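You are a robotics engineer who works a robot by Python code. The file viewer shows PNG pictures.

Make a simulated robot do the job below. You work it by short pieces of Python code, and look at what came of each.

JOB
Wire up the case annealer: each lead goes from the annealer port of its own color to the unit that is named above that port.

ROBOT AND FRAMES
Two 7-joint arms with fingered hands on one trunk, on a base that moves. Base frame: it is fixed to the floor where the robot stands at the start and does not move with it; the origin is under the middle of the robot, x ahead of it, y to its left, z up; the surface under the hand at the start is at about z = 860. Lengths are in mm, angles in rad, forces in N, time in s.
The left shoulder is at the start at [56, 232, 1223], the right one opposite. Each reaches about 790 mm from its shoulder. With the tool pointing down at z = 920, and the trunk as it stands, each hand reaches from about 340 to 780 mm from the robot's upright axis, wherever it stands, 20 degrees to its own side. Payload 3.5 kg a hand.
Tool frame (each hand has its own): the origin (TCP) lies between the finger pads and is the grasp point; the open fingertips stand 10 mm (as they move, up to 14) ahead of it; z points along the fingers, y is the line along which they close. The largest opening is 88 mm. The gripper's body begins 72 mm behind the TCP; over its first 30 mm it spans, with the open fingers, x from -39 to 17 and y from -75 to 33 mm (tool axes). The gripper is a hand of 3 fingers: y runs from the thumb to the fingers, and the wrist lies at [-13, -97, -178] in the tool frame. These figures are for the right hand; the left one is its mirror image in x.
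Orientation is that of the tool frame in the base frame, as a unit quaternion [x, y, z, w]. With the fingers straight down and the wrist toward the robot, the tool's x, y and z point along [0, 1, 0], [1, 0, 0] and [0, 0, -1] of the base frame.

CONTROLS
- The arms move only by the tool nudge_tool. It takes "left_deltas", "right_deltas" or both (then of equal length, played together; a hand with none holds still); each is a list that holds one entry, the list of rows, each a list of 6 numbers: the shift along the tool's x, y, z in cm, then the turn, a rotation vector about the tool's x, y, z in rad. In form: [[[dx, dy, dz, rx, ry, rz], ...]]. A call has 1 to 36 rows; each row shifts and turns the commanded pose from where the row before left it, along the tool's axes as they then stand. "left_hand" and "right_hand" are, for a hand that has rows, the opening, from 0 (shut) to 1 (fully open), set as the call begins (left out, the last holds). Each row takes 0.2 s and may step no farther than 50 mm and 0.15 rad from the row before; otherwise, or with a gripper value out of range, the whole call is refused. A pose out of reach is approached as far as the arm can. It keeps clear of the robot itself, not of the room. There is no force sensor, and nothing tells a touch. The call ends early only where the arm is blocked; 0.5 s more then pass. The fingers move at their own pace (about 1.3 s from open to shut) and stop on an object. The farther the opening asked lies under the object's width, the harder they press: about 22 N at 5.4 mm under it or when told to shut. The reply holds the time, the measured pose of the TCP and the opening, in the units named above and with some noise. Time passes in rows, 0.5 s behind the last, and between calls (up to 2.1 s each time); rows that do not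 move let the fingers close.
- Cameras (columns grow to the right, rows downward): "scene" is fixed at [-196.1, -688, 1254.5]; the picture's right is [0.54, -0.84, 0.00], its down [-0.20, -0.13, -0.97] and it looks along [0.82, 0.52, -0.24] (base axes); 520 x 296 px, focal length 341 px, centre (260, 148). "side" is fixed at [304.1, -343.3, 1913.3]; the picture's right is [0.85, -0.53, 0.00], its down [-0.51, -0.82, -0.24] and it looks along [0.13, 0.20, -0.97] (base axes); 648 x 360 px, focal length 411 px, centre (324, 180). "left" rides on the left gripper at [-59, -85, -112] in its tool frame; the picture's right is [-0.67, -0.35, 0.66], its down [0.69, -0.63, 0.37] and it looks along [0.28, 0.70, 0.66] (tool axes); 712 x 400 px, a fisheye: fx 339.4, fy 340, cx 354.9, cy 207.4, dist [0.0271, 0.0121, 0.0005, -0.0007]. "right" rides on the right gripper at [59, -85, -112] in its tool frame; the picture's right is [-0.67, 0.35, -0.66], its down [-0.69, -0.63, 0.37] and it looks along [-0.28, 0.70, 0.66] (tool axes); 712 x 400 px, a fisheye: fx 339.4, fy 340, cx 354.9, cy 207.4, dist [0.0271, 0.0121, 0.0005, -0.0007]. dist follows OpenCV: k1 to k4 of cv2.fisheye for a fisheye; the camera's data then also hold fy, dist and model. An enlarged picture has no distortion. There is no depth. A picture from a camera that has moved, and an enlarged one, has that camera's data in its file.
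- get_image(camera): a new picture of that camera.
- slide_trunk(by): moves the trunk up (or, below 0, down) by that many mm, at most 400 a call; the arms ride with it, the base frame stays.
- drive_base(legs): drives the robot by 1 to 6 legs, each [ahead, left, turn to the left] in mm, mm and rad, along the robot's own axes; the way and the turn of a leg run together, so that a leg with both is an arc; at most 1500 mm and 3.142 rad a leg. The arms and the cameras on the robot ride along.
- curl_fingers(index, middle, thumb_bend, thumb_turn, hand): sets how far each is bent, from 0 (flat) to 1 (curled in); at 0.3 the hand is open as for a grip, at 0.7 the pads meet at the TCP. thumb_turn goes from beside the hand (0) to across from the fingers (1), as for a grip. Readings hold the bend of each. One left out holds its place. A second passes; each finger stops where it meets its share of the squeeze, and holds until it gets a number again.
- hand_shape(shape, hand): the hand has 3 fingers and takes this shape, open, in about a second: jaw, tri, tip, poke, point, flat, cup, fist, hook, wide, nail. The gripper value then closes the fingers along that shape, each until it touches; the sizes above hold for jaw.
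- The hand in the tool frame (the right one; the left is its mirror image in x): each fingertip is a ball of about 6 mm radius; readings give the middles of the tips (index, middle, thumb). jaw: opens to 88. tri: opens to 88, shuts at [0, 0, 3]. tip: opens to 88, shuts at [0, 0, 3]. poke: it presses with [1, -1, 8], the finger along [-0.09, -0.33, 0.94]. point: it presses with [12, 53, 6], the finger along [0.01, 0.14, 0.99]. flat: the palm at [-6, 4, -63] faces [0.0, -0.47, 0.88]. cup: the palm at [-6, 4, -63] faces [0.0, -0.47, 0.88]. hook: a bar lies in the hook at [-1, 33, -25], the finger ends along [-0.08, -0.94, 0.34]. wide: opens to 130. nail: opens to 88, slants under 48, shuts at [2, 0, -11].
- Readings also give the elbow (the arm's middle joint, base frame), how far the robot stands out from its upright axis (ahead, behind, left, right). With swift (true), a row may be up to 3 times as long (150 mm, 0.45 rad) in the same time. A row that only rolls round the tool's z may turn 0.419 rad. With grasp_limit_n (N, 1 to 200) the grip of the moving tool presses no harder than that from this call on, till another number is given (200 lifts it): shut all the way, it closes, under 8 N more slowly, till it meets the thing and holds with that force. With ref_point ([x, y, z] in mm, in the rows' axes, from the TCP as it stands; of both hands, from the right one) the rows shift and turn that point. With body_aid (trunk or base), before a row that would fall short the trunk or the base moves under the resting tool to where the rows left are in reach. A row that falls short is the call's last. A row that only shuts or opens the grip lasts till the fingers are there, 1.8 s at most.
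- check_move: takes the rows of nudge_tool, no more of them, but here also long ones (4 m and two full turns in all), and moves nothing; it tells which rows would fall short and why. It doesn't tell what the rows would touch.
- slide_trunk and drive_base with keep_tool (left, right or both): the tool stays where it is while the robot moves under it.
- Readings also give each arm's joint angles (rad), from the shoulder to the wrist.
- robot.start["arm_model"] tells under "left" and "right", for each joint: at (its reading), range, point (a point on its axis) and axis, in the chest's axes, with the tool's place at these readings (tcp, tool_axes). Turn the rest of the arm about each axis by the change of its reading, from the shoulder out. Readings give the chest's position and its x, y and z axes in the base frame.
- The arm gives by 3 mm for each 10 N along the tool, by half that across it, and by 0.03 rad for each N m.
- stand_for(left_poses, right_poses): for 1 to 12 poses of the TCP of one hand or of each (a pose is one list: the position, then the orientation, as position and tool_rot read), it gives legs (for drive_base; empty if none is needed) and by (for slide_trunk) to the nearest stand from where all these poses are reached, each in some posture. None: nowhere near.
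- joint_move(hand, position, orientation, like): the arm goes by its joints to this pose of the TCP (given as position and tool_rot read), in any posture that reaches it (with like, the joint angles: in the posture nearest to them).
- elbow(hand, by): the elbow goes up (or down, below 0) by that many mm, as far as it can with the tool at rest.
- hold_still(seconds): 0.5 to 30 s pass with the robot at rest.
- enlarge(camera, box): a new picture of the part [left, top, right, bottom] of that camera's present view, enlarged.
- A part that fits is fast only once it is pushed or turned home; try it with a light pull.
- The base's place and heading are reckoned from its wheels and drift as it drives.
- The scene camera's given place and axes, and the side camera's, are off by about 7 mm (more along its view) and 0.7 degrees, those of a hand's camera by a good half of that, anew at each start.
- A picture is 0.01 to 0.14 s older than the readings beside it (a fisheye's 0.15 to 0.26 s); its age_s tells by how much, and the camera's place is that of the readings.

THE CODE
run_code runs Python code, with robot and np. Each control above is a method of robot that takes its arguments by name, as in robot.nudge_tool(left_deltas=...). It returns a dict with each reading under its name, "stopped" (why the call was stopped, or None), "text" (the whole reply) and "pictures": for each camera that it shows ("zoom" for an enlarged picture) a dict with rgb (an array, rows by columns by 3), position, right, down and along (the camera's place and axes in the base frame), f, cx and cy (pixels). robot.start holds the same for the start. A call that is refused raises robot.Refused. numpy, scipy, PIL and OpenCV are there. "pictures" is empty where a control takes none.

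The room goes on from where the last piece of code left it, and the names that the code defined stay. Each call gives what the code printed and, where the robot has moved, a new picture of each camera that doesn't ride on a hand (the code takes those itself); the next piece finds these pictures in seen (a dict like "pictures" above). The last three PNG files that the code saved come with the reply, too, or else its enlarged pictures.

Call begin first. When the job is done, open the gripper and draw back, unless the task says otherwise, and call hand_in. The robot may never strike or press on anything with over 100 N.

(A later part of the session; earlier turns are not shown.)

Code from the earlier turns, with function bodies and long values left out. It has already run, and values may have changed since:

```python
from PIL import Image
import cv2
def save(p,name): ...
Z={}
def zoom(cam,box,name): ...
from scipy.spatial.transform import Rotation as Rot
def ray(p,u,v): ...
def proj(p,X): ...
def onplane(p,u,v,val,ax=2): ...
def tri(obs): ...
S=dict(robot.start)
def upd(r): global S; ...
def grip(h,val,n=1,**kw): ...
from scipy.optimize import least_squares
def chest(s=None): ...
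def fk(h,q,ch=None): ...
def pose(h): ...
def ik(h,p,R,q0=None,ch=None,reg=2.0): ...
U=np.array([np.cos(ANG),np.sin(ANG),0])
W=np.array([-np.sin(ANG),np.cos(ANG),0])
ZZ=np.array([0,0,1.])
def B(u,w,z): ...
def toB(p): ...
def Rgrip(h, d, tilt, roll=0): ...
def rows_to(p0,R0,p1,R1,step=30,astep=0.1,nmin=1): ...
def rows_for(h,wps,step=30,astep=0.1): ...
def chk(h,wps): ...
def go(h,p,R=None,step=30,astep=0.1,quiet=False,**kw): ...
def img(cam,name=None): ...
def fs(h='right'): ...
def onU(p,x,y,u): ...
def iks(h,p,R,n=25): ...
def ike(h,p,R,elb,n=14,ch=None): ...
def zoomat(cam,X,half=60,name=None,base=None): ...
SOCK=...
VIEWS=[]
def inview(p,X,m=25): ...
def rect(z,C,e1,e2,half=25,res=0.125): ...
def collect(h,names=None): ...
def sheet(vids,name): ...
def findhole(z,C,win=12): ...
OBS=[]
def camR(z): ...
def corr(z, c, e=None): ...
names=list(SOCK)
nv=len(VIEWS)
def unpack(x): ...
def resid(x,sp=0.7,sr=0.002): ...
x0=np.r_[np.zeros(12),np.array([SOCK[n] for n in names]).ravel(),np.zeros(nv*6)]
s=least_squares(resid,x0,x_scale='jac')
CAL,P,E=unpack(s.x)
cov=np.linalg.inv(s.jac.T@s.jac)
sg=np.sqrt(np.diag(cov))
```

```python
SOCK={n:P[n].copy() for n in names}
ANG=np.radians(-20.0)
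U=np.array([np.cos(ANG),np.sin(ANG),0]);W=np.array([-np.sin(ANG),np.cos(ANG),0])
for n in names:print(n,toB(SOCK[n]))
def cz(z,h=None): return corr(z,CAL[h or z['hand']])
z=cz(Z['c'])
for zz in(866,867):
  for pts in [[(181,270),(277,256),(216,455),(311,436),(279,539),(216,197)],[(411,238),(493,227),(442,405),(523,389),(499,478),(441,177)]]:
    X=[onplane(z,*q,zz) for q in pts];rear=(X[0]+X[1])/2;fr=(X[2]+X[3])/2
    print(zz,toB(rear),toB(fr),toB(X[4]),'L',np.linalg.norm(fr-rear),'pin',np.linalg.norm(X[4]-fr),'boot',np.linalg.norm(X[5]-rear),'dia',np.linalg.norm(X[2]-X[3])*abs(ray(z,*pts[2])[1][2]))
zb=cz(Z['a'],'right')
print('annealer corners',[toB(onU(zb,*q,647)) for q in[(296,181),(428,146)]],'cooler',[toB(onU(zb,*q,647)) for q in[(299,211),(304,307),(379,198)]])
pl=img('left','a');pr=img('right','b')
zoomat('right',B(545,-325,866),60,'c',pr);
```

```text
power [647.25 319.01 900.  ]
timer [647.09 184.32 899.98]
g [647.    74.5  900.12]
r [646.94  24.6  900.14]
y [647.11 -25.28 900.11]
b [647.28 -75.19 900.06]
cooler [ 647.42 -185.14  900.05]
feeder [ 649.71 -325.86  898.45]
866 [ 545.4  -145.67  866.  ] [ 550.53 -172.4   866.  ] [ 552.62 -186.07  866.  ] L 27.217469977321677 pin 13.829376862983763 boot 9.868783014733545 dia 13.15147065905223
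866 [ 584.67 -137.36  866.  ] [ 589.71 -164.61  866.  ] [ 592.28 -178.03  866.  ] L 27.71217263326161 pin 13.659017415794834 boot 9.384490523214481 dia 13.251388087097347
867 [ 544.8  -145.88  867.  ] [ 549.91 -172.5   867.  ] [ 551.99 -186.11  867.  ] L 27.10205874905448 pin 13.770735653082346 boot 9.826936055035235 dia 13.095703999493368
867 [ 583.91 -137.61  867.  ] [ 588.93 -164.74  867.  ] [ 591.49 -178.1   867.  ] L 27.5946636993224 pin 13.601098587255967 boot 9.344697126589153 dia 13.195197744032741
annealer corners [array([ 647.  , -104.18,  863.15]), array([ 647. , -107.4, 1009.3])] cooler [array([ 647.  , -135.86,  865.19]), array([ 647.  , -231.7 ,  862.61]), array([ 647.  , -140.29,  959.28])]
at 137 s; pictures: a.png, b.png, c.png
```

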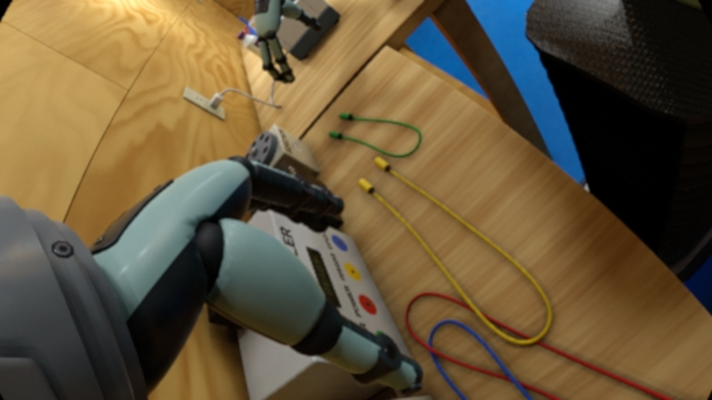

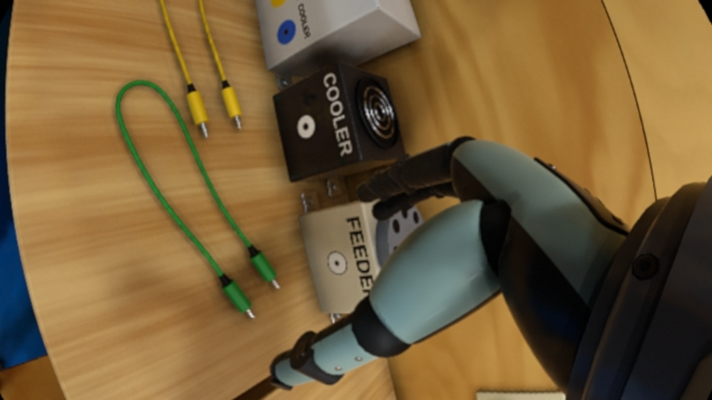

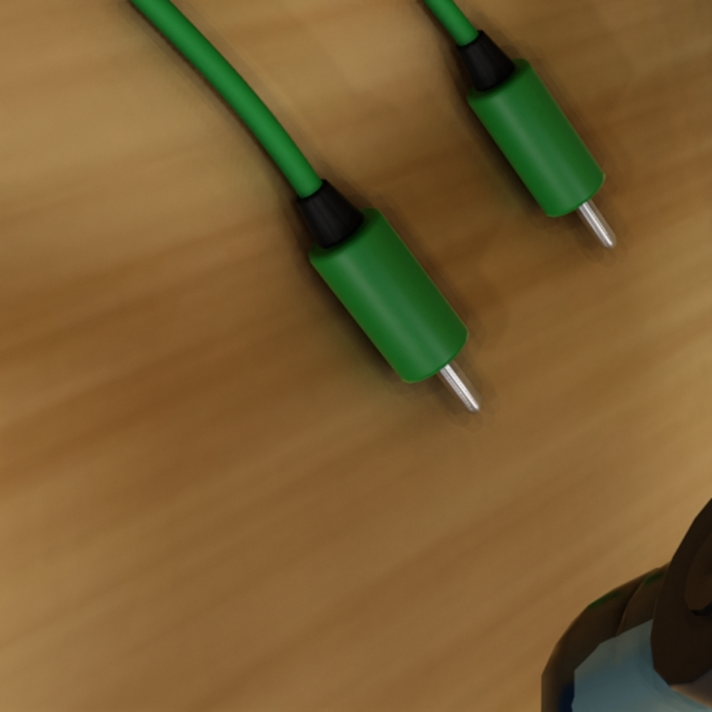

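```python
_go=go
def go(h,p,R=None,step=30,astep=0.1,quiet=False,**kw):
    R=pose(h)[1] if R is None else R
    r=_go(h,p,R,step,astep,True,**kw);a,A=pose(h)
    if not quiet: print(h,'at',toB(a),'err',toB(a-p),'rot',toB(np.degrees(Rot.from_matrix(A@R.T).as_rotvec())),'w',S[h+'_grip_width'],'elb',toB(np.array(S[h+'_elbow'])).round(),'q',np.array(S[h+'_joint angles']))
    return r
def settle(h,p,R,n=3,tol=0.5,**kw):
    for i in range(n):
        a,A=pose(h)
        if np.linalg.norm(a-p)<tol and Rot.from_matrix(A@R.T).magnitude()<0.005: break
        go(h,p,R,quiet=True,**kw)
    a,A=pose(h);print(h,'settled',toB(a),'err',toB(a-p),'rot',toB(np.degrees(Rot.from_matrix(A@R.T).as_rotvec())),'elb',toB(np.array(S[h+'_elbow'])).round())
def cmask(z,col):
    rgb=cv2.GaussianBlur(np.asarray(z['rgb']).astype(np.uint8),(3,3),0);hsv=cv2.cvtColor(rgb,cv2.COLOR_RGB2HSV).astype(int);H,Sa,V=hsv[...,0],hsv[...,1],hsv[...,2]
    if col=='y': m=(H>=20)&(H<=32)&(Sa>205)&(V>45)
    if col=='g': m=(H>=45)&(H<=80)&(Sa>110)&(V>18)
    if col=='b': m=(H>=98)&(H<=125)&(Sa>110)&(V>18)
    if col=='r': m=((H<=6)|(H>=172))&(Sa>170)&(V>30)
    return cv2.morphologyEx(m.astype(np.uint8),cv2.MORPH_OPEN,np.ones((3,3),np.uint8))
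def projN(z,X):
    d=X-z['position'];zz=d@z['along'];return np.c_[z['cx']+z['f']*(d@z['right'])/zz,z['cy']+z['f']*(d@z['down'])/zz]
def cyl(F,d,a,b,r,n=48,r2=None):
    e1=np.cross(d,[0.1,0.05,1.]);e1/=np.linalg.norm(e1);e2=np.cross(d,e1);t=np.linspace(0,2*np.pi,n,endpoint=False);c=np.cos(t)[:,None]*e1+np.sin(t)[:,None]*e2
    return np.vstack([F+a*d+r*c,F+b*d+(r2 or r)*c])
PL,PR=28.,7.
def hull2(z,X): 
    q=projN(z,X);return q[cv2.convexHull(q.astype(np.float32),returnPoints=False).ravel()]
def draw(z,F,d,name,pin=14,pr=1.75,extra=[]):
    im=np.asarray(z['rgb']).astype(np.uint8).copy()
    for X,c in[(cyl(F,d,-PL,0,PR),(255,255,255)),(cyl(F,d,0,pin,pr),(0,255,255)),(cyl(F,d,-PL-9,-PL,2.7,r2=4.5),(255,0,255))]:
        cv2.polylines(im,[(hull2(z,X)*16).astype(np.int32)],True,c,1,cv2.LINE_AA,4)
    for X in extra: cv2.drawMarker(im,tuple(int(round(v)) for v in proj(z,X)),(0,255,0),cv2.MARKER_CROSS,14,1)
    if name: Image.fromarray(im).save(name+'.png')
    return im
TH=np.linspace(0,2*np.pi,48,endpoint=False);DIRS=np.c_[np.cos(TH),np.sin(TH)]
def blob(z,col,X):
    m=cmask(z,col);n,lab,st,cen=cv2.connectedComponentsWithStats(m);c=proj(z,X)
    dt=cv2.distanceTransform(m,cv2.DIST_L2,3);sc_=z['f']/((X-z['position'])@z['along'])
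    best=min([i for i in range(1,n) if dt[lab==i].max()>3.5*sc_],key=lambda i:np.linalg.norm(cen[i]-c))
    yy,xx=np.nonzero(lab==best);return np.c_[xx,yy].astype(float)
def fit_table(zs,col,C0,d0,free=False):
    # returns the middle of the body and the pin direction
    sup=[(blob(z,col,C0)@DIRS.T).max(0)+0.5 for z in zs]
    def un(x):
        d=np.array([np.cos(x[2]),np.sin(x[2]),0]);return np.array([x[0],x[1],x[3]]),d,x[4],x[5]
    def f(x):
        C,d,L,r=un(x);o=[]
        for z,s_ in zip(zs,sup): o+=list(((projN(z,cyl(C,d,-L/2,L/2,r))@DIRS.T).max(0)-s_)/z['f']*((C-z['position'])@z['along']))
        return np.r_[o,(x[3]-867)*(0.01 if free else 10),(L-PL)*.1,(r-PR)*.1]
    s=least_squares(f,[C0[0],C0[1],np.arctan2(d0[1],d0[0]),867,PL,PR],loss='soft_l1',f_scale=.3);C,d,L,r=un(s.x)
    print('plug',col,toB(C),'dir',toB(d),'L,r',round(L,1),round(r,2),'rms',round(np.sqrt(np.mean(s.fun**2)),2));return C,d
TILT=np.radians(22)
go('left',B(500,250,1080),Rgrip('left',W+0.8*U,np.radians(10)))
grip('right',0.3)
dY=-W+0.19*U;dY/=np.linalg.norm(dY)
go('right',B(570,-150,950),Rgrip('right',dY,TILT))
upd(robot.hold_still(seconds=0.5))
z1=cz(zoomat('right',B(588,-146,867),60));z0=cz(Z['c'])
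C,d=fit_table([z1],'y',B(588,-146,867),dY);draw(z1,C+d*PL/2,d,'a')
img('right','b')
```

```text
left at [ 499.59  253.03 1079.8 ] err [-0.41  3.03 -0.2 ] rot [-0.1   0.2   0.23] w 87.7 elb [ 224.  515. 1244.] q [ 1.62  1.86 -1.1   2.41  1.98 -1.18  0.66]
right at [ 572.2 -152.6  947.8] err [ 2.2 -2.6 -2.2] rot [-0.24 -0.06 -0.1 ] w 25.5 elb [ 421. -394. 1070.] q [ 1.2   0.86 -0.96  2.21  1.54 -2.38  1.9 ]
plug y [ 586.83 -153.81  867.  ] dir [ 0.2  -0.98  0.  ] L,r 25.1 6.49 rms 0.32
at 146 s; pictures: scene, side, a.png, b.png
```

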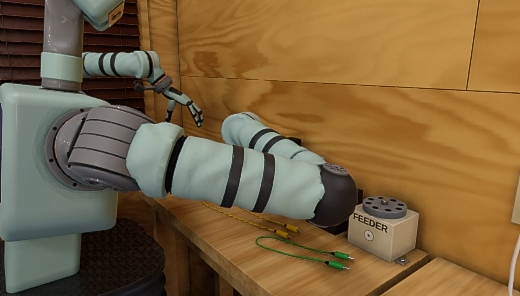

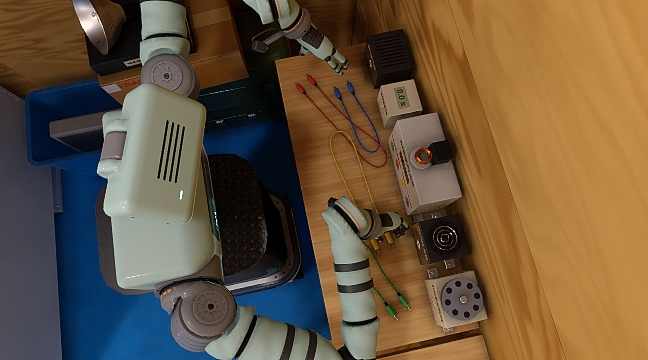

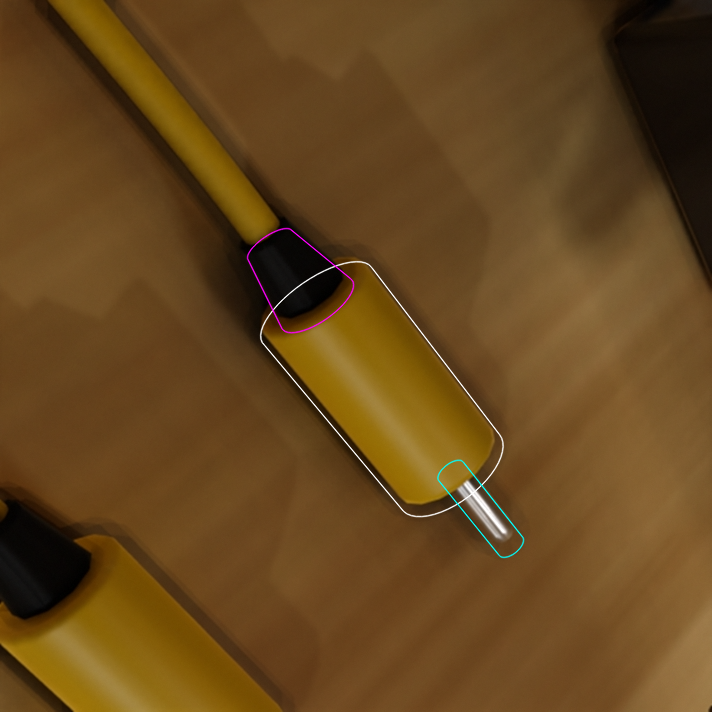

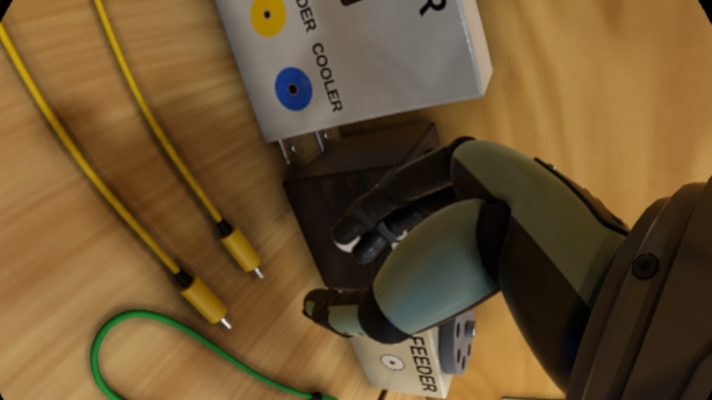

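```python
PL,PR=26.,6.5
go('right',B(575,-110,915),Rgrip('right',dY+0.5*U,TILT));upd(robot.hold_still(seconds=0.5))
z2=cz(zoomat('right',C,60));
go('right',B(585,-185,915),Rgrip('right',dY,TILT));upd(robot.hold_still(seconds=0.5))
z3=cz(zoomat('right',C,60));
C,d=fit_table([z1,z2,z3],'y',C,d,True);draw(z1,C+d*PL/2,d,'a');draw(z2,C+d*PL/2,d,'b');draw(z3,C+d*PL/2,d,'c');
```

```text
right at [ 575.75 -110.02  917.6 ] err [ 0.75 -0.02  2.6 ] rot [ 0.17 -0.24  0.17] w 25.5 elb [ 404. -395. 1023.] q [ 1.04  0.81 -0.9   2.21  1.18 -1.94  1.24]
right at [ 584.77 -186.55  913.8 ] err [-0.23 -1.55 -1.2 ] rot [ 0.29  0.15 -0.19] w 25.5 elb [ 391. -417. 1032.] q [ 1.02  0.9  -0.87  2.19  1.31 -2.2   1.66]
plug y [ 566.05 -144.21  893.29] dir [ 0.2  -0.98  0.  ] L,r 20.6 5.14 rms 14.7
at 150 s; pictures: scene, side, a.png, b.png, c.png
```

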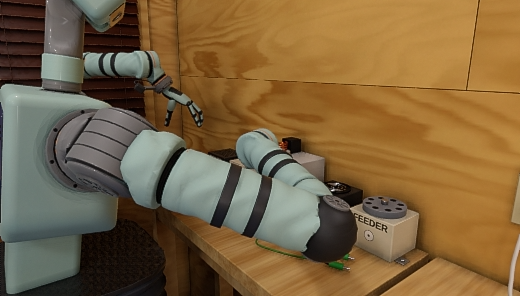

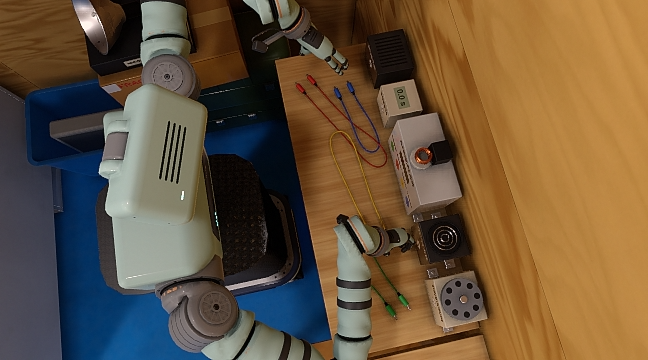

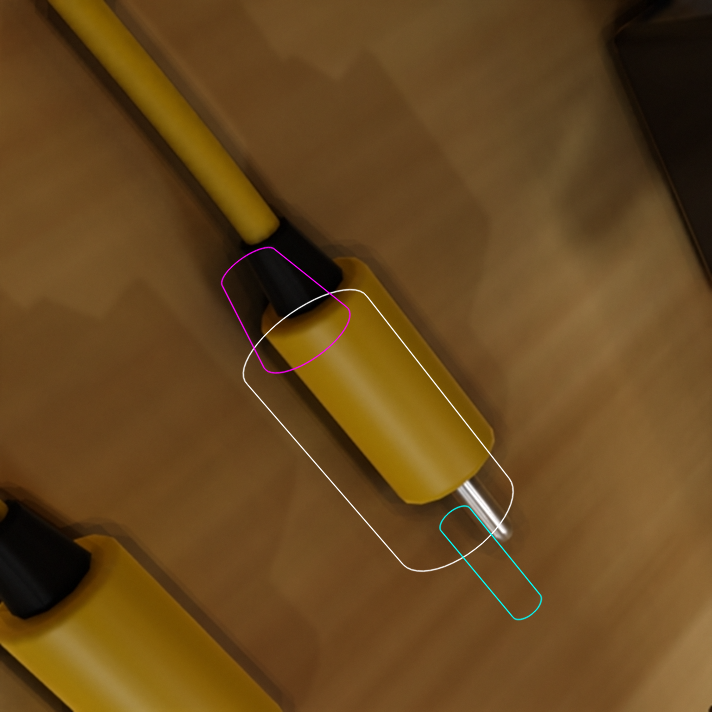

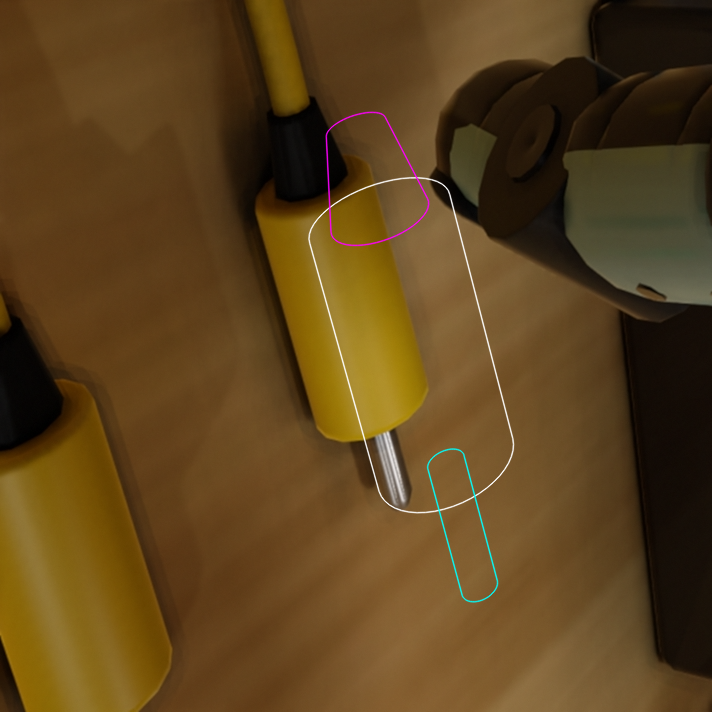

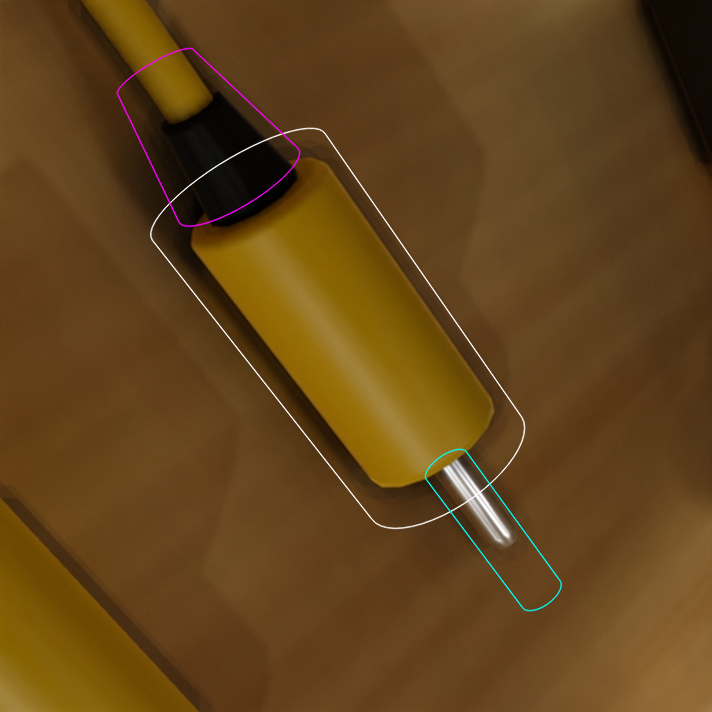

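```python
for z,pts in[(z2,[(340,300),(300,330),(400,350),(480,400),(540,350),(200,300)]),(z1,[(380,380),(340,400),(450,380),(560,300)])]:
    hsv=cv2.cvtColor(cv2.GaussianBlur(np.asarray(z['rgb']).astype(np.uint8),(5,5),0),cv2.COLOR_RGB2HSV);print([hsv[y,x].tolist() for x,y in pts])
Image.fromarray(np.hstack([cv2.resize(cmask(z,'y')*255,(356,356)) for z in(z1,z2,z3)])).save('a.png')
```

```text
[[22, 193, 157], [22, 249, 136], [23, 245, 156], [17, 173, 115], [17, 167, 104], [16, 186, 93]]
[[22, 218, 145], [22, 245, 148], [20, 235, 116], [18, 155, 127]]
at 150 s; pictures: a.png
```

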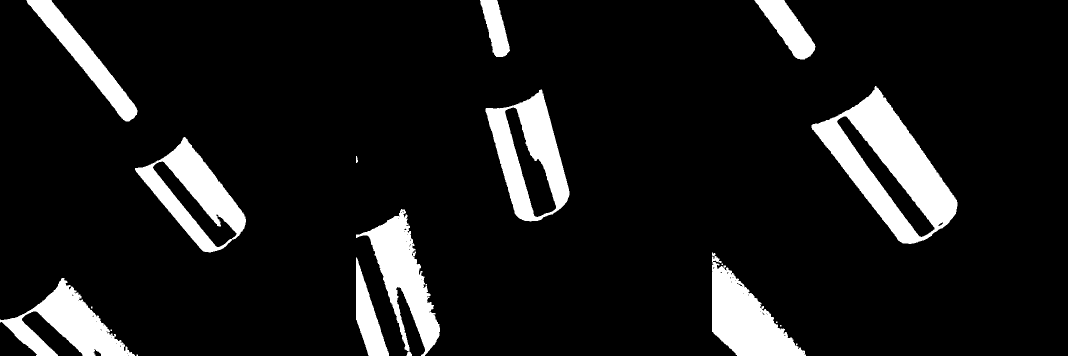

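```python
from scipy import ndimage as ndi
def cmask(z,col):
    rgb=cv2.GaussianBlur(np.asarray(z['rgb']).astype(np.uint8),(5,5),0);hsv=cv2.cvtColor(rgb,cv2.COLOR_RGB2HSV_FULL).astype(float);H,Sa,V=hsv[...,0]*360/256,hsv[...,1],hsv[...,2]
    if col=='y': m=(((H>=41)&(Sa>150))|((H>=33)&(Sa>208)))&(H<65)&(V>50)
    if col=='g': m=(H>=85)&(H<=160)&(Sa>90)&(V>18)
    if col=='b': m=(H>=196)&(H<=250)&(Sa>90)&(V>18)
    if col=='r': m=((H<=13)|(H>=344))&(Sa>140)&(V>30)
    return ndi.binary_fill_holes(cv2.morphologyEx(m.astype(np.uint8),cv2.MORPH_OPEN,np.ones((5,5),np.uint8))).astype(np.uint8)
C,d=fit_table([z1,z2,z3],'y',B(587,-153,867),dY,True)
Image.fromarray(np.vstack([np.hstack([cv2.resize(draw(z,C+d*PL/2,d,None),(474,474),interpolation=cv2.INTER_AREA) for z in(z1,z2,z3)]),np.hstack([cv2.resize(np.dstack([cmask(z,'y')*255]*3),(474,474)) for z in(z1,z2,z3)])])).save('a.png')
```

```text
plug y [ 590.75 -154.9   861.57] dir [ 0.2  -0.98  0.  ] L,r 27.9 6.74 rms 0.48
at 150 s; pictures: a.png
```

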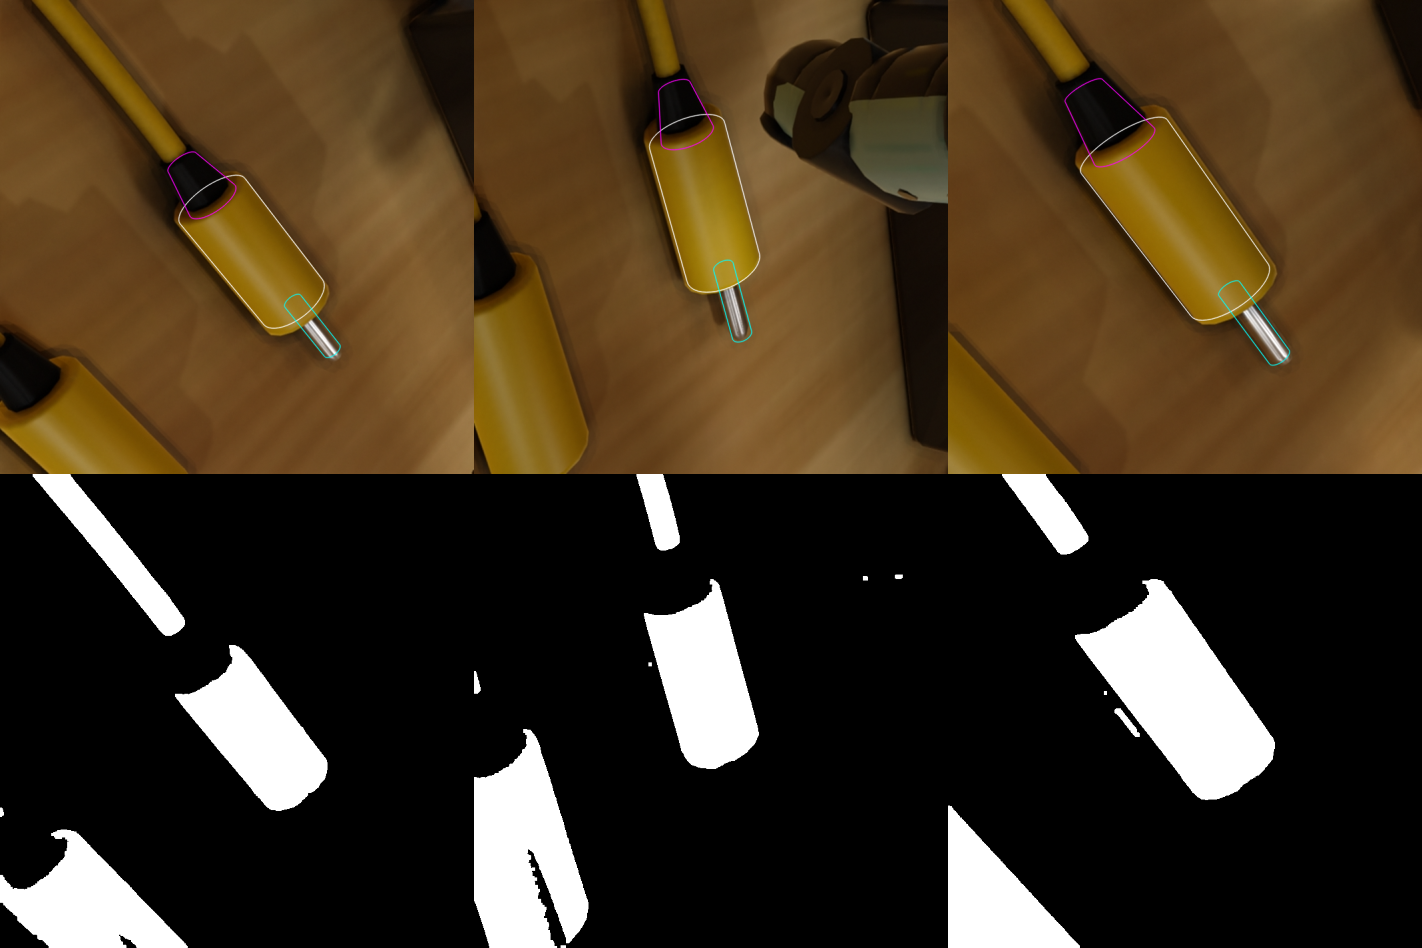

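```python
go('right',B(585,-200,960),Rgrip('right',dY,TILT))
r=upd(robot.elbow(hand='right',by=60));print(toB(np.array(S['right_elbow'])),S['right_joint angles'])
go('left',B(560,90,960),Rgrip('left',U+0.5*W,np.radians(15)));upd(robot.hold_still(seconds=0.5))
pl=img('left','b');z4=cz(zoomat('left',C,50,None,pl))
C,d=fit_table([z1,z2,z3,z4],'y',B(587,-153,867),dY,True);draw(z4,C+d*PL/2,d,'a');
print(tri([(z1,506,539),(z2,401,505),(z3,506,544)]))
```

```text
right at [ 585.24 -198.08  959.6 ] err [ 0.24  1.92 -0.4 ] rot [-0.51 -0.04 -0.04] w 25.5 elb [ 394. -428. 1067.] q [ 1.11  0.97 -0.82  2.22  1.5  -2.28  1.7 ]
[ 398.93 -438.18 1128.  ] [1.325, 1.094, -1.089, 2.227, 1.468, -2.049, 1.724]
left at [561.4   89.93 959.2 ] err [ 1.4  -0.07 -0.8 ] rot [ 0.17 -0.13 -0.31] w 87.7 elb [ 402.  434. 1166.] q [ 1.48  1.15 -1.27  2.21  1.4  -1.09  0.65]
plug y [ 586.91 -152.97  866.42] dir [ 0.19 -0.98  0.  ] L,r 27.2 6.37 rms 0.83
(array([ 498.4 , -376.48,  860.56]), array([0.89, 0.83, 0.27]))
at 155 s; pictures: scene, side, b.png, a.png
```

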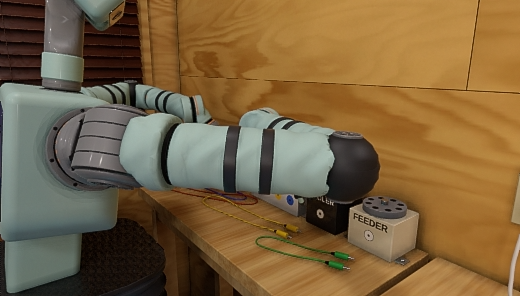

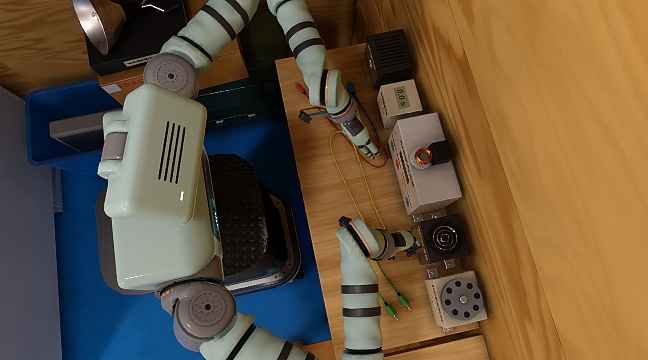

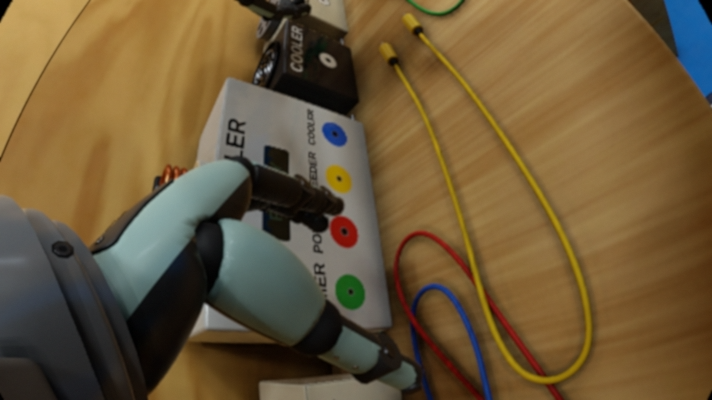

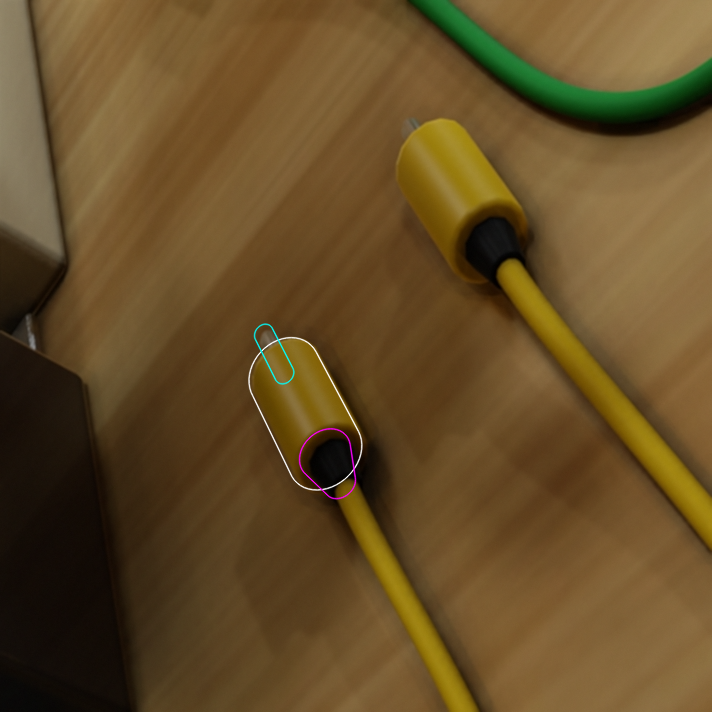

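```python
TILT=np.radians(20);ROLL=np.radians(5)
def Rpick(h,d,tilt=None,roll=None):
    tilt=TILT if tilt is None else tilt;roll=ROLL if roll is None else roll
    R=Rgrip(h,d,tilt,roll)
    return R if R[2,1]*roll>=0 else Rgrip(h,d,tilt,-roll)
def pickpose(h,C,d,a=18.,zt=869.6):
    R=Rpick(h,d);p=C+d*(PL/2-a);p[2]=zt
    # put the line between the tips (tool z=3) over the plug's axis
    side=np.cross(ZZ,d);p=p-side*((R[:,2]*3)@side)
    return p,R
def tips(h):
    p,R=pose(h);return np.array([toB(p+R@np.array(t)) for t in S[h+'_fingertips']])
p,R=pickpose('right',C,d)
go('right',p+25*ZZ,R);settle('right',p+14*ZZ,R)
go('right',p+2*ZZ,R,step=4);settle('right',p+1*ZZ,R,n=2)
upd(robot.hold_still(seconds=0.5));print(tips('right'),toB(C))
zr=cz(zoomat('right',C,60,'a'));zl=cz(zoomat('left',C,50,'b'))
```

```text
right at [ 587.2 -148.2  896.5] err [ 1.49 -0.1   1.9 ] rot [ 0.15  0.22 -0.08] w 25.5 elb [ 416. -404. 1075.] q [ 1.21  0.9  -1.19  2.17  1.18 -2.04  1.85]
right settled [ 585.93 -147.92  883.5 ] err [ 0.21  0.18 -0.1 ] rot [ 0.05  0.27 -0.1 ] elb [ 415. -404. 1065.]
right at [ 585.99 -147.79  872.  ] err [0.27 0.31 0.4 ] rot [-0.22  0.02 -0.17] w 25.5 elb [ 411. -405. 1057.] q [ 1.17  0.88 -1.22  2.15  1.09 -2.    1.84]
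right settled [ 585.67 -147.8   871.5 ] err [-0.04  0.3   0.9 ] rot [ 0.09 -0.18 -0.28] elb [ 412. -405. 1056.]
[[ 604.41 -140.73  867.67]
 [ 607.   -153.59  874.06]
 [ 567.04 -152.2   867.73]] [ 586.91 -152.97  866.42]
at 160 s; pictures: scene, side, a.png, b.png
```

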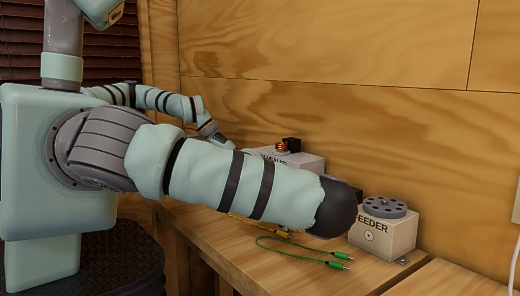

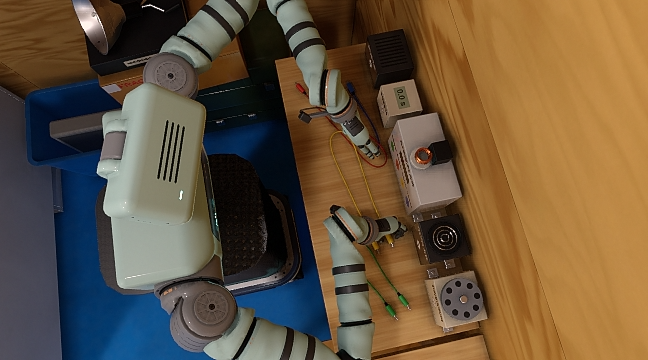

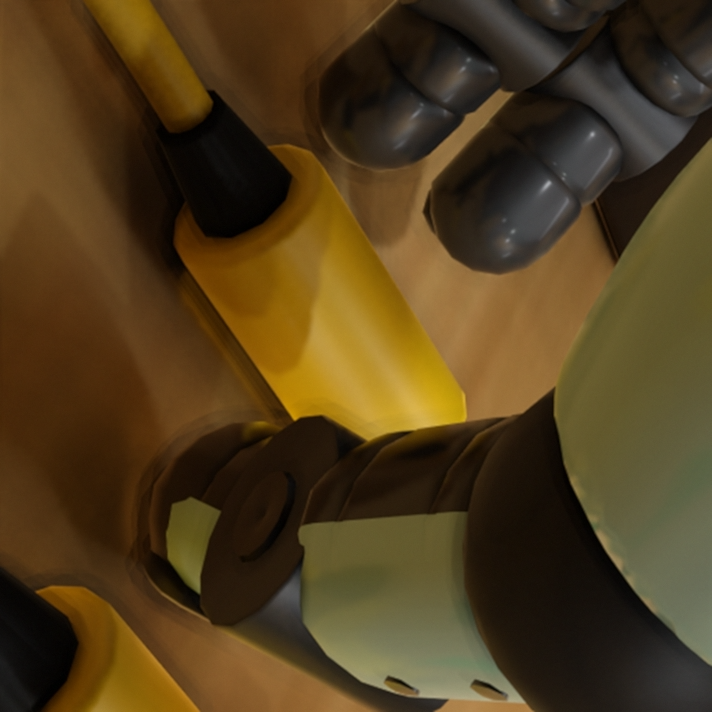

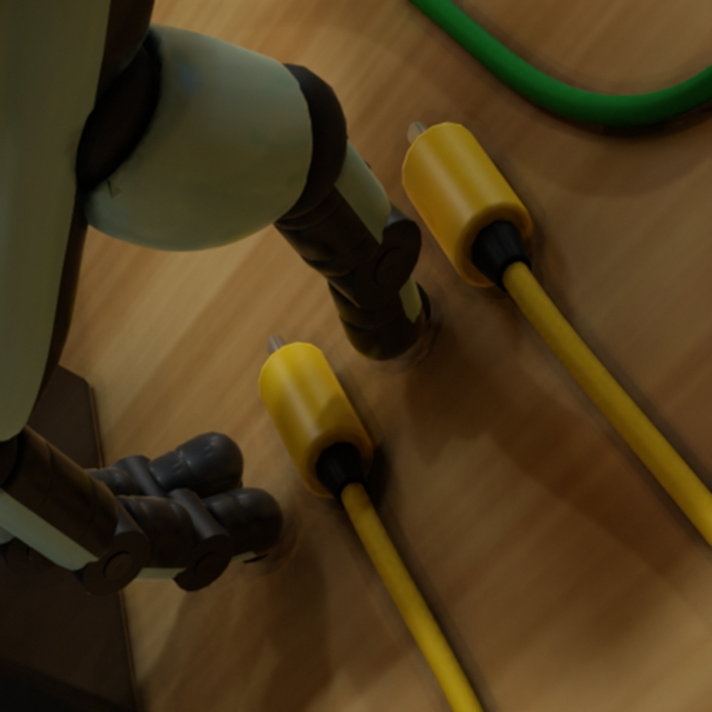

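```python
go('right',p,R);print(tips('right'))
grip('right',0.07,n=3);fs();print(tips('right'),toB(pose('right')[0]))
upd(robot.hold_still(seconds=0.5))
zr=cz(zoomat('right',C,60,'a'))
go('right',p+30*ZZ,R,step=8);upd(robot.hold_still(seconds=0.5));fs()
zr=cz(zoomat('right',C+30*ZZ,60,'b'));zl=cz(zoomat('left',C+30*ZZ,50,'c'))
```

```text
right at [ 584.51 -148.12  871.5 ] err [-1.2  -0.01  1.9 ] rot [ 0.07 -0.15 -0.12] w 26.2 elb [ 412. -405. 1056.] q [ 1.16  0.89 -1.22  2.15  1.07 -1.99  1.83]
[[ 603.09 -141.21  867.37]
 [ 605.68 -154.07  873.76]
 [ 566.45 -153.14  868.23]]
jaw [[5.8, 9.0, 3.3], [-8.7, 7.9, 3.5], [-1.1, -12.5, 2.8]] [0.67, 0.68, 0.65, 1.0] 8.4
[[ 593.96 -142.79  867.58]
 [ 595.03 -156.53  872.21]
 [ 573.87 -153.08  868.39]] [ 585.51 -148.82  871.8 ]
right at [ 586.83 -149.51  896.1 ] err [ 1.11 -1.41 -3.5 ] rot [ 0.05 -0.02 -0.31] w 6.7 elb [ 415. -408. 1067.] q [ 1.2   0.91 -1.18  2.18  1.17 -2.04  1.84]
jaw [[4.8, 7.7, 4.2], [-9.8, 9.4, 3.0], [-2.0, -12.1, 2.8]] [0.67, 0.68, 0.67, 1.0] 5.9
at 165 s; pictures: scene, side, a.png, b.png, c.png
```

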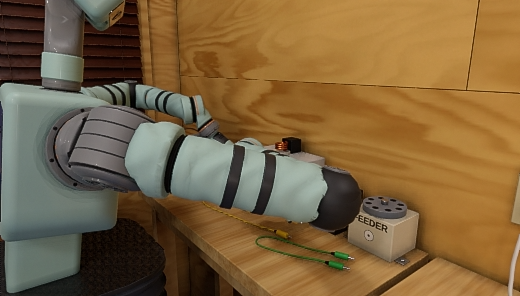

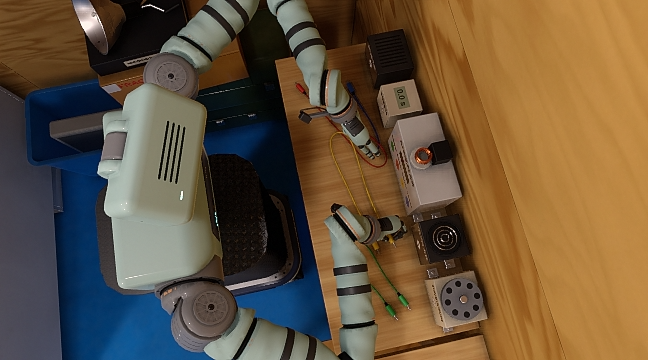

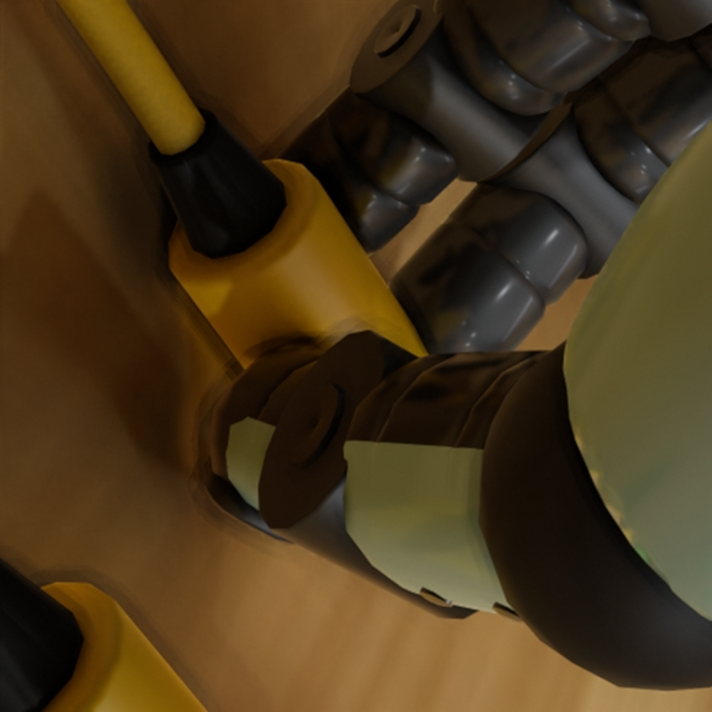

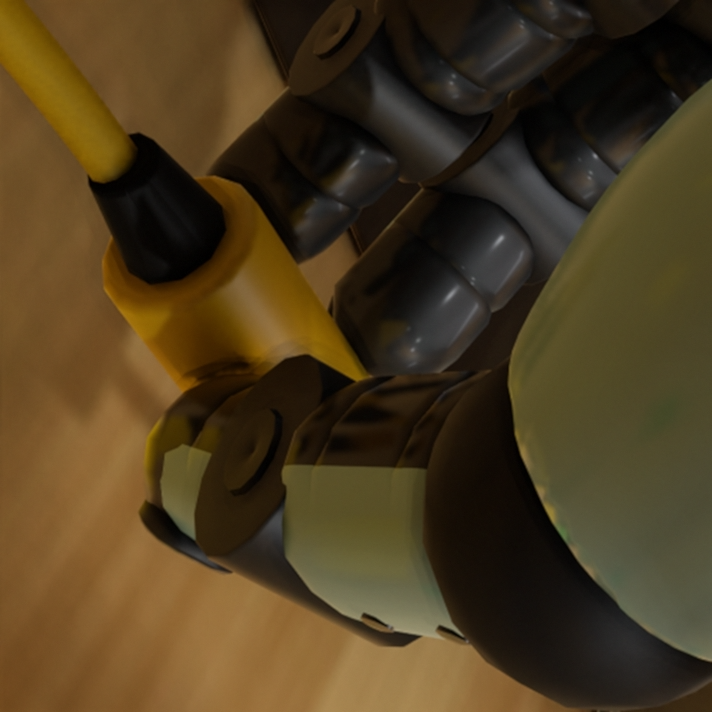

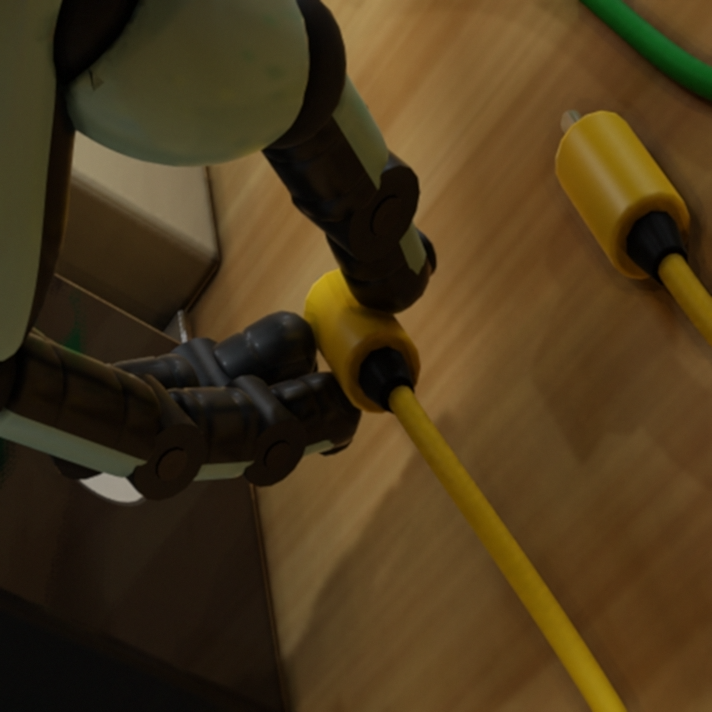

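```python
pt,Rt=pose('right')
A,e1=tri([(zr,114,160),(zl,402,397)]);Bp,e2=tri([(zr,178,243),(zl,384,371)])
print(Rt.T@(A-pt),Rt.T@(Bp-pt),e1,e2,toB((Bp-A)/np.linalg.norm(Bp-A)))
go('right',p+5*ZZ,R,step=8);fs()
go('right',p+2.5*ZZ,R,step=8)
grip('right',0.3,n=3);fs()
go('right',p+50*ZZ,R,step=10);upd(robot.hold_still(seconds=0.5))
z1=cz(zoomat('right',C,60));z2=cz(zoomat('left',C,50))
C,d=fit_table([z1,z2],'y',C,d,True);draw(z1,C+d*PL/2,d,'a');draw(z2,C+d*PL/2,d,'b');
upd(robot.hand_shape(shape='nail',hand='right'));grip('right',0.3,n=3);fs();upd(robot.hold_still(seconds=0.5))
zoomat('left',pose('right')[0]+20*ZZ,60,'c');
```

```text
[21.3  -6.18 -4.09] [12.4  -5.15 -0.48] [0. 0.] [0.01 0.01] [ 0.29 -0.96 -0.03]
right at [ 586.24 -149.08  874.8 ] err [ 0.53 -0.98  0.2 ] rot [-0.    0.1   0.42] w 6.7 elb [ 412. -405. 1058.] q [ 1.16  0.89 -1.2   2.16  1.09 -1.99  1.82]
jaw [[4.5, 8.7, 4.2], [-9.8, 7.8, 4.0], [-1.4, -12.5, 2.4]] [0.67, 0.68, 0.66, 1.0] 6.7
right at [ 584.16 -146.86  873.  ] err [-1.55  1.24  0.9 ] rot [-0.01  0.16 -0.18] w 5.4 elb [ 411. -400. 1054.] q [ 1.16  0.88 -1.2   2.15  1.09 -2.    1.84]
jaw [[4.7, 19.0, 3.6], [-8.3, 19.1, 3.2], [-1.4, -20.0, 3.4]] [0.57, 0.58, 0.6, 1.0] 22.5
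right at [ 584.34 -149.99  918.8 ] err [-1.37 -1.89 -0.8 ] rot [0.11 0.02 0.27] w 22.5 elb [ 418. -410. 1083.] q [ 1.25  0.93 -1.15  2.21  1.25 -2.06  1.85]
plug y [ 584.49 -151.    867.4 ] dir [ 0.28 -0.96  0.  ] L,r 25.9 6.45 rms 0.75
nail [[2.4, 19.6, -11.0], [-8.3, -3.1, -40.3], [0.4, -19.9, -11.9]] [0.69, 0.93, 0.5, 1.0] 26.1
at 174 s; pictures: scene, side, a.png, b.png, c.png
```

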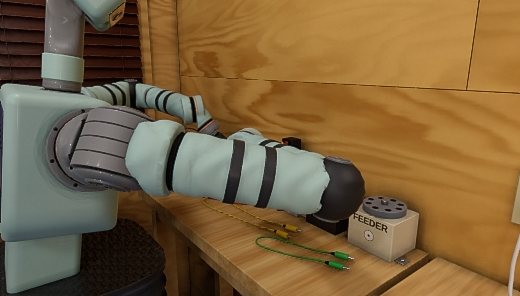

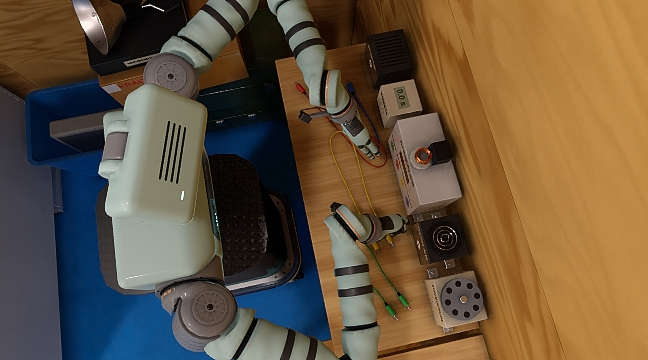

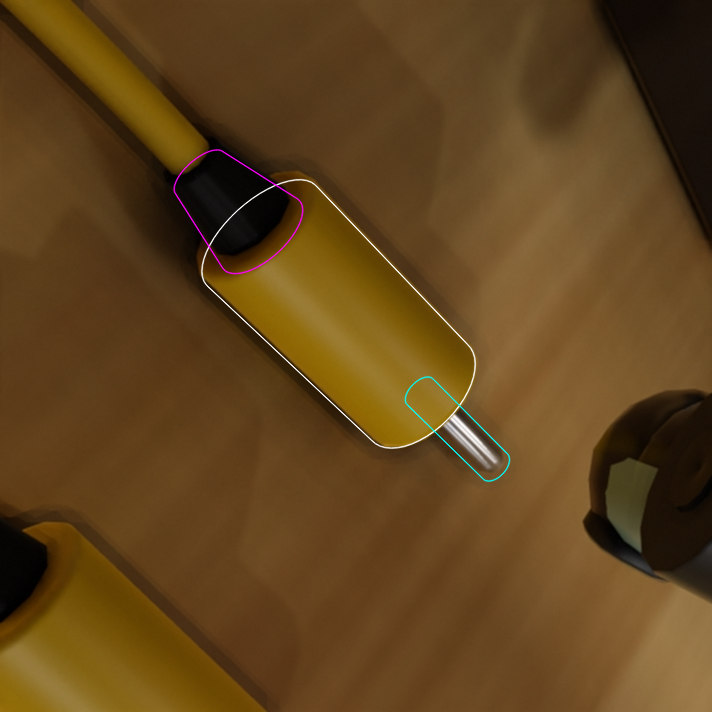

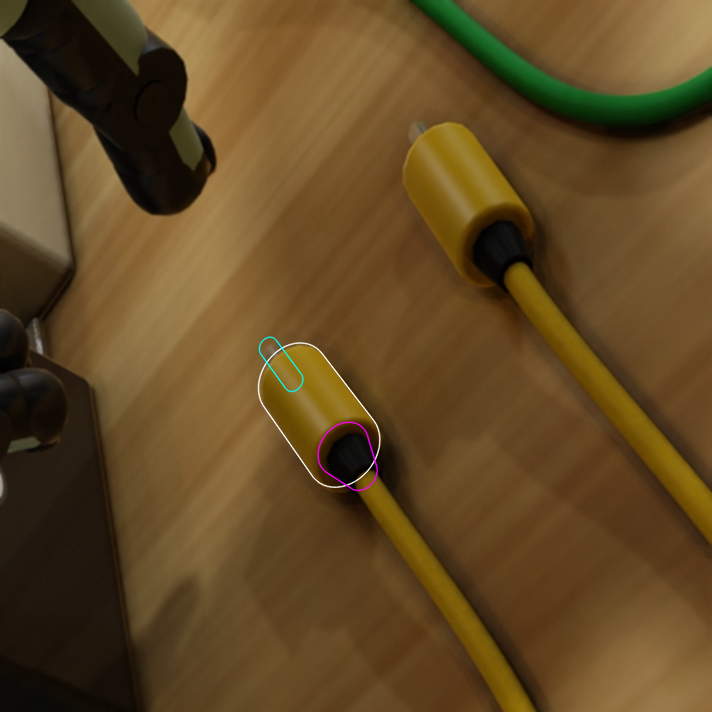

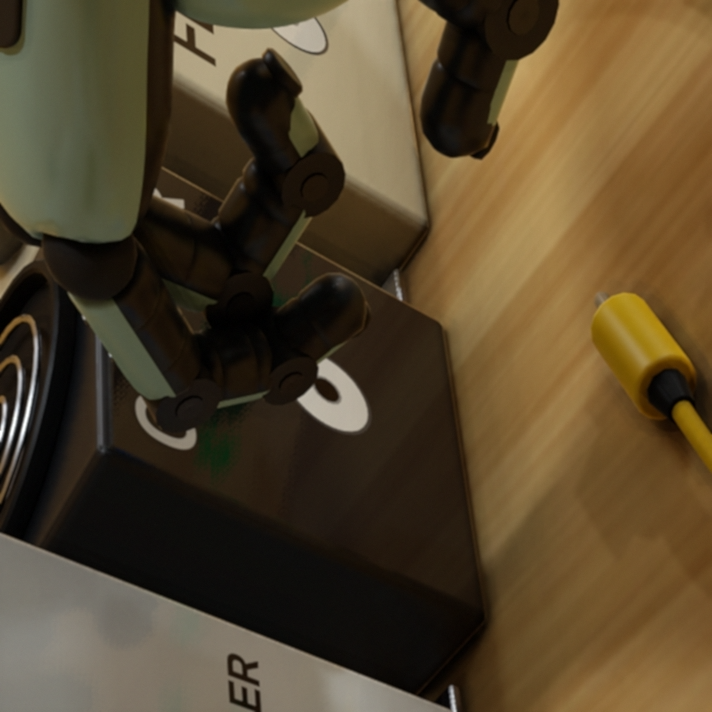

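```python
upd(robot.hand_shape(shape='jaw',hand='right'));grip('right',0.15,n=3)
go('left',B(590,190,1000),Rgrip('left',U+0.2*W,np.radians(5)))
cl=cz(img('left'),'left')['position'];print(toB(cl))
p=B(530,-130,960);v=cl-p;v[2]=0;dd=np.cross(v,ZZ);dd/=np.linalg.norm(dd);dd=Rot.from_rotvec(ZZ*-17/np.linalg.norm(v)*-1).apply(dd)
print(toB(dd),(cl-p)@dd)
go('right',p,Rgrip('right',dd,TILT));upd(robot.hold_still(seconds=0.5))
pt,Rt=pose('right')
z=cz(zoomat('left',pt+70*ZZ-30*dd,110));im=np.asarray(z['rgb']).astype(np.uint8).copy()
for t,c in[(10,(255,0,0)),(15,(255,255,0)),(20,(0,255,0))]:
    t=np.radians(t);pd=np.array([-np.cos(t),0,np.sin(t)]);up=np.array([-np.sin(t),0,-np.cos(t)])
    for y in(20,-60):
        q=projN(z,np.array([pt+Rt@(17*pd+k*up+[0,y,0]) for k in(0,110)]));cv2.line(im,tuple(q[0].astype(int).tolist()),tuple(q[1].astype(int).tolist()),c,1,cv2.LINE_AA)
Image.fromarray(im).save('a.png');img('left','b');
```

```text
left at [588.78 189.82 999.1 ] err [-1.22 -0.18 -0.9 ] rot [-0.37  0.19 -0.17] w 87.7 elb [ 352.  481. 1184.] q [ 1.44  1.38 -1.16  1.89  2.31 -1.12 -0.36]
[ 498.86  259.76 1107.46]
[0.99 0.12 0.  ] 16.994644479456696
right at [ 529.82 -127.69  960.3 ] err [-0.18  2.31  0.3 ] rot [ 0.07  0.07 -0.11] w 12.1 elb [ 352. -483. 1138.] q [ 1.2   1.3  -0.99  2.21  1.89 -0.98 -0.41]
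at 183 s; pictures: scene, side, a.png, b.png
```

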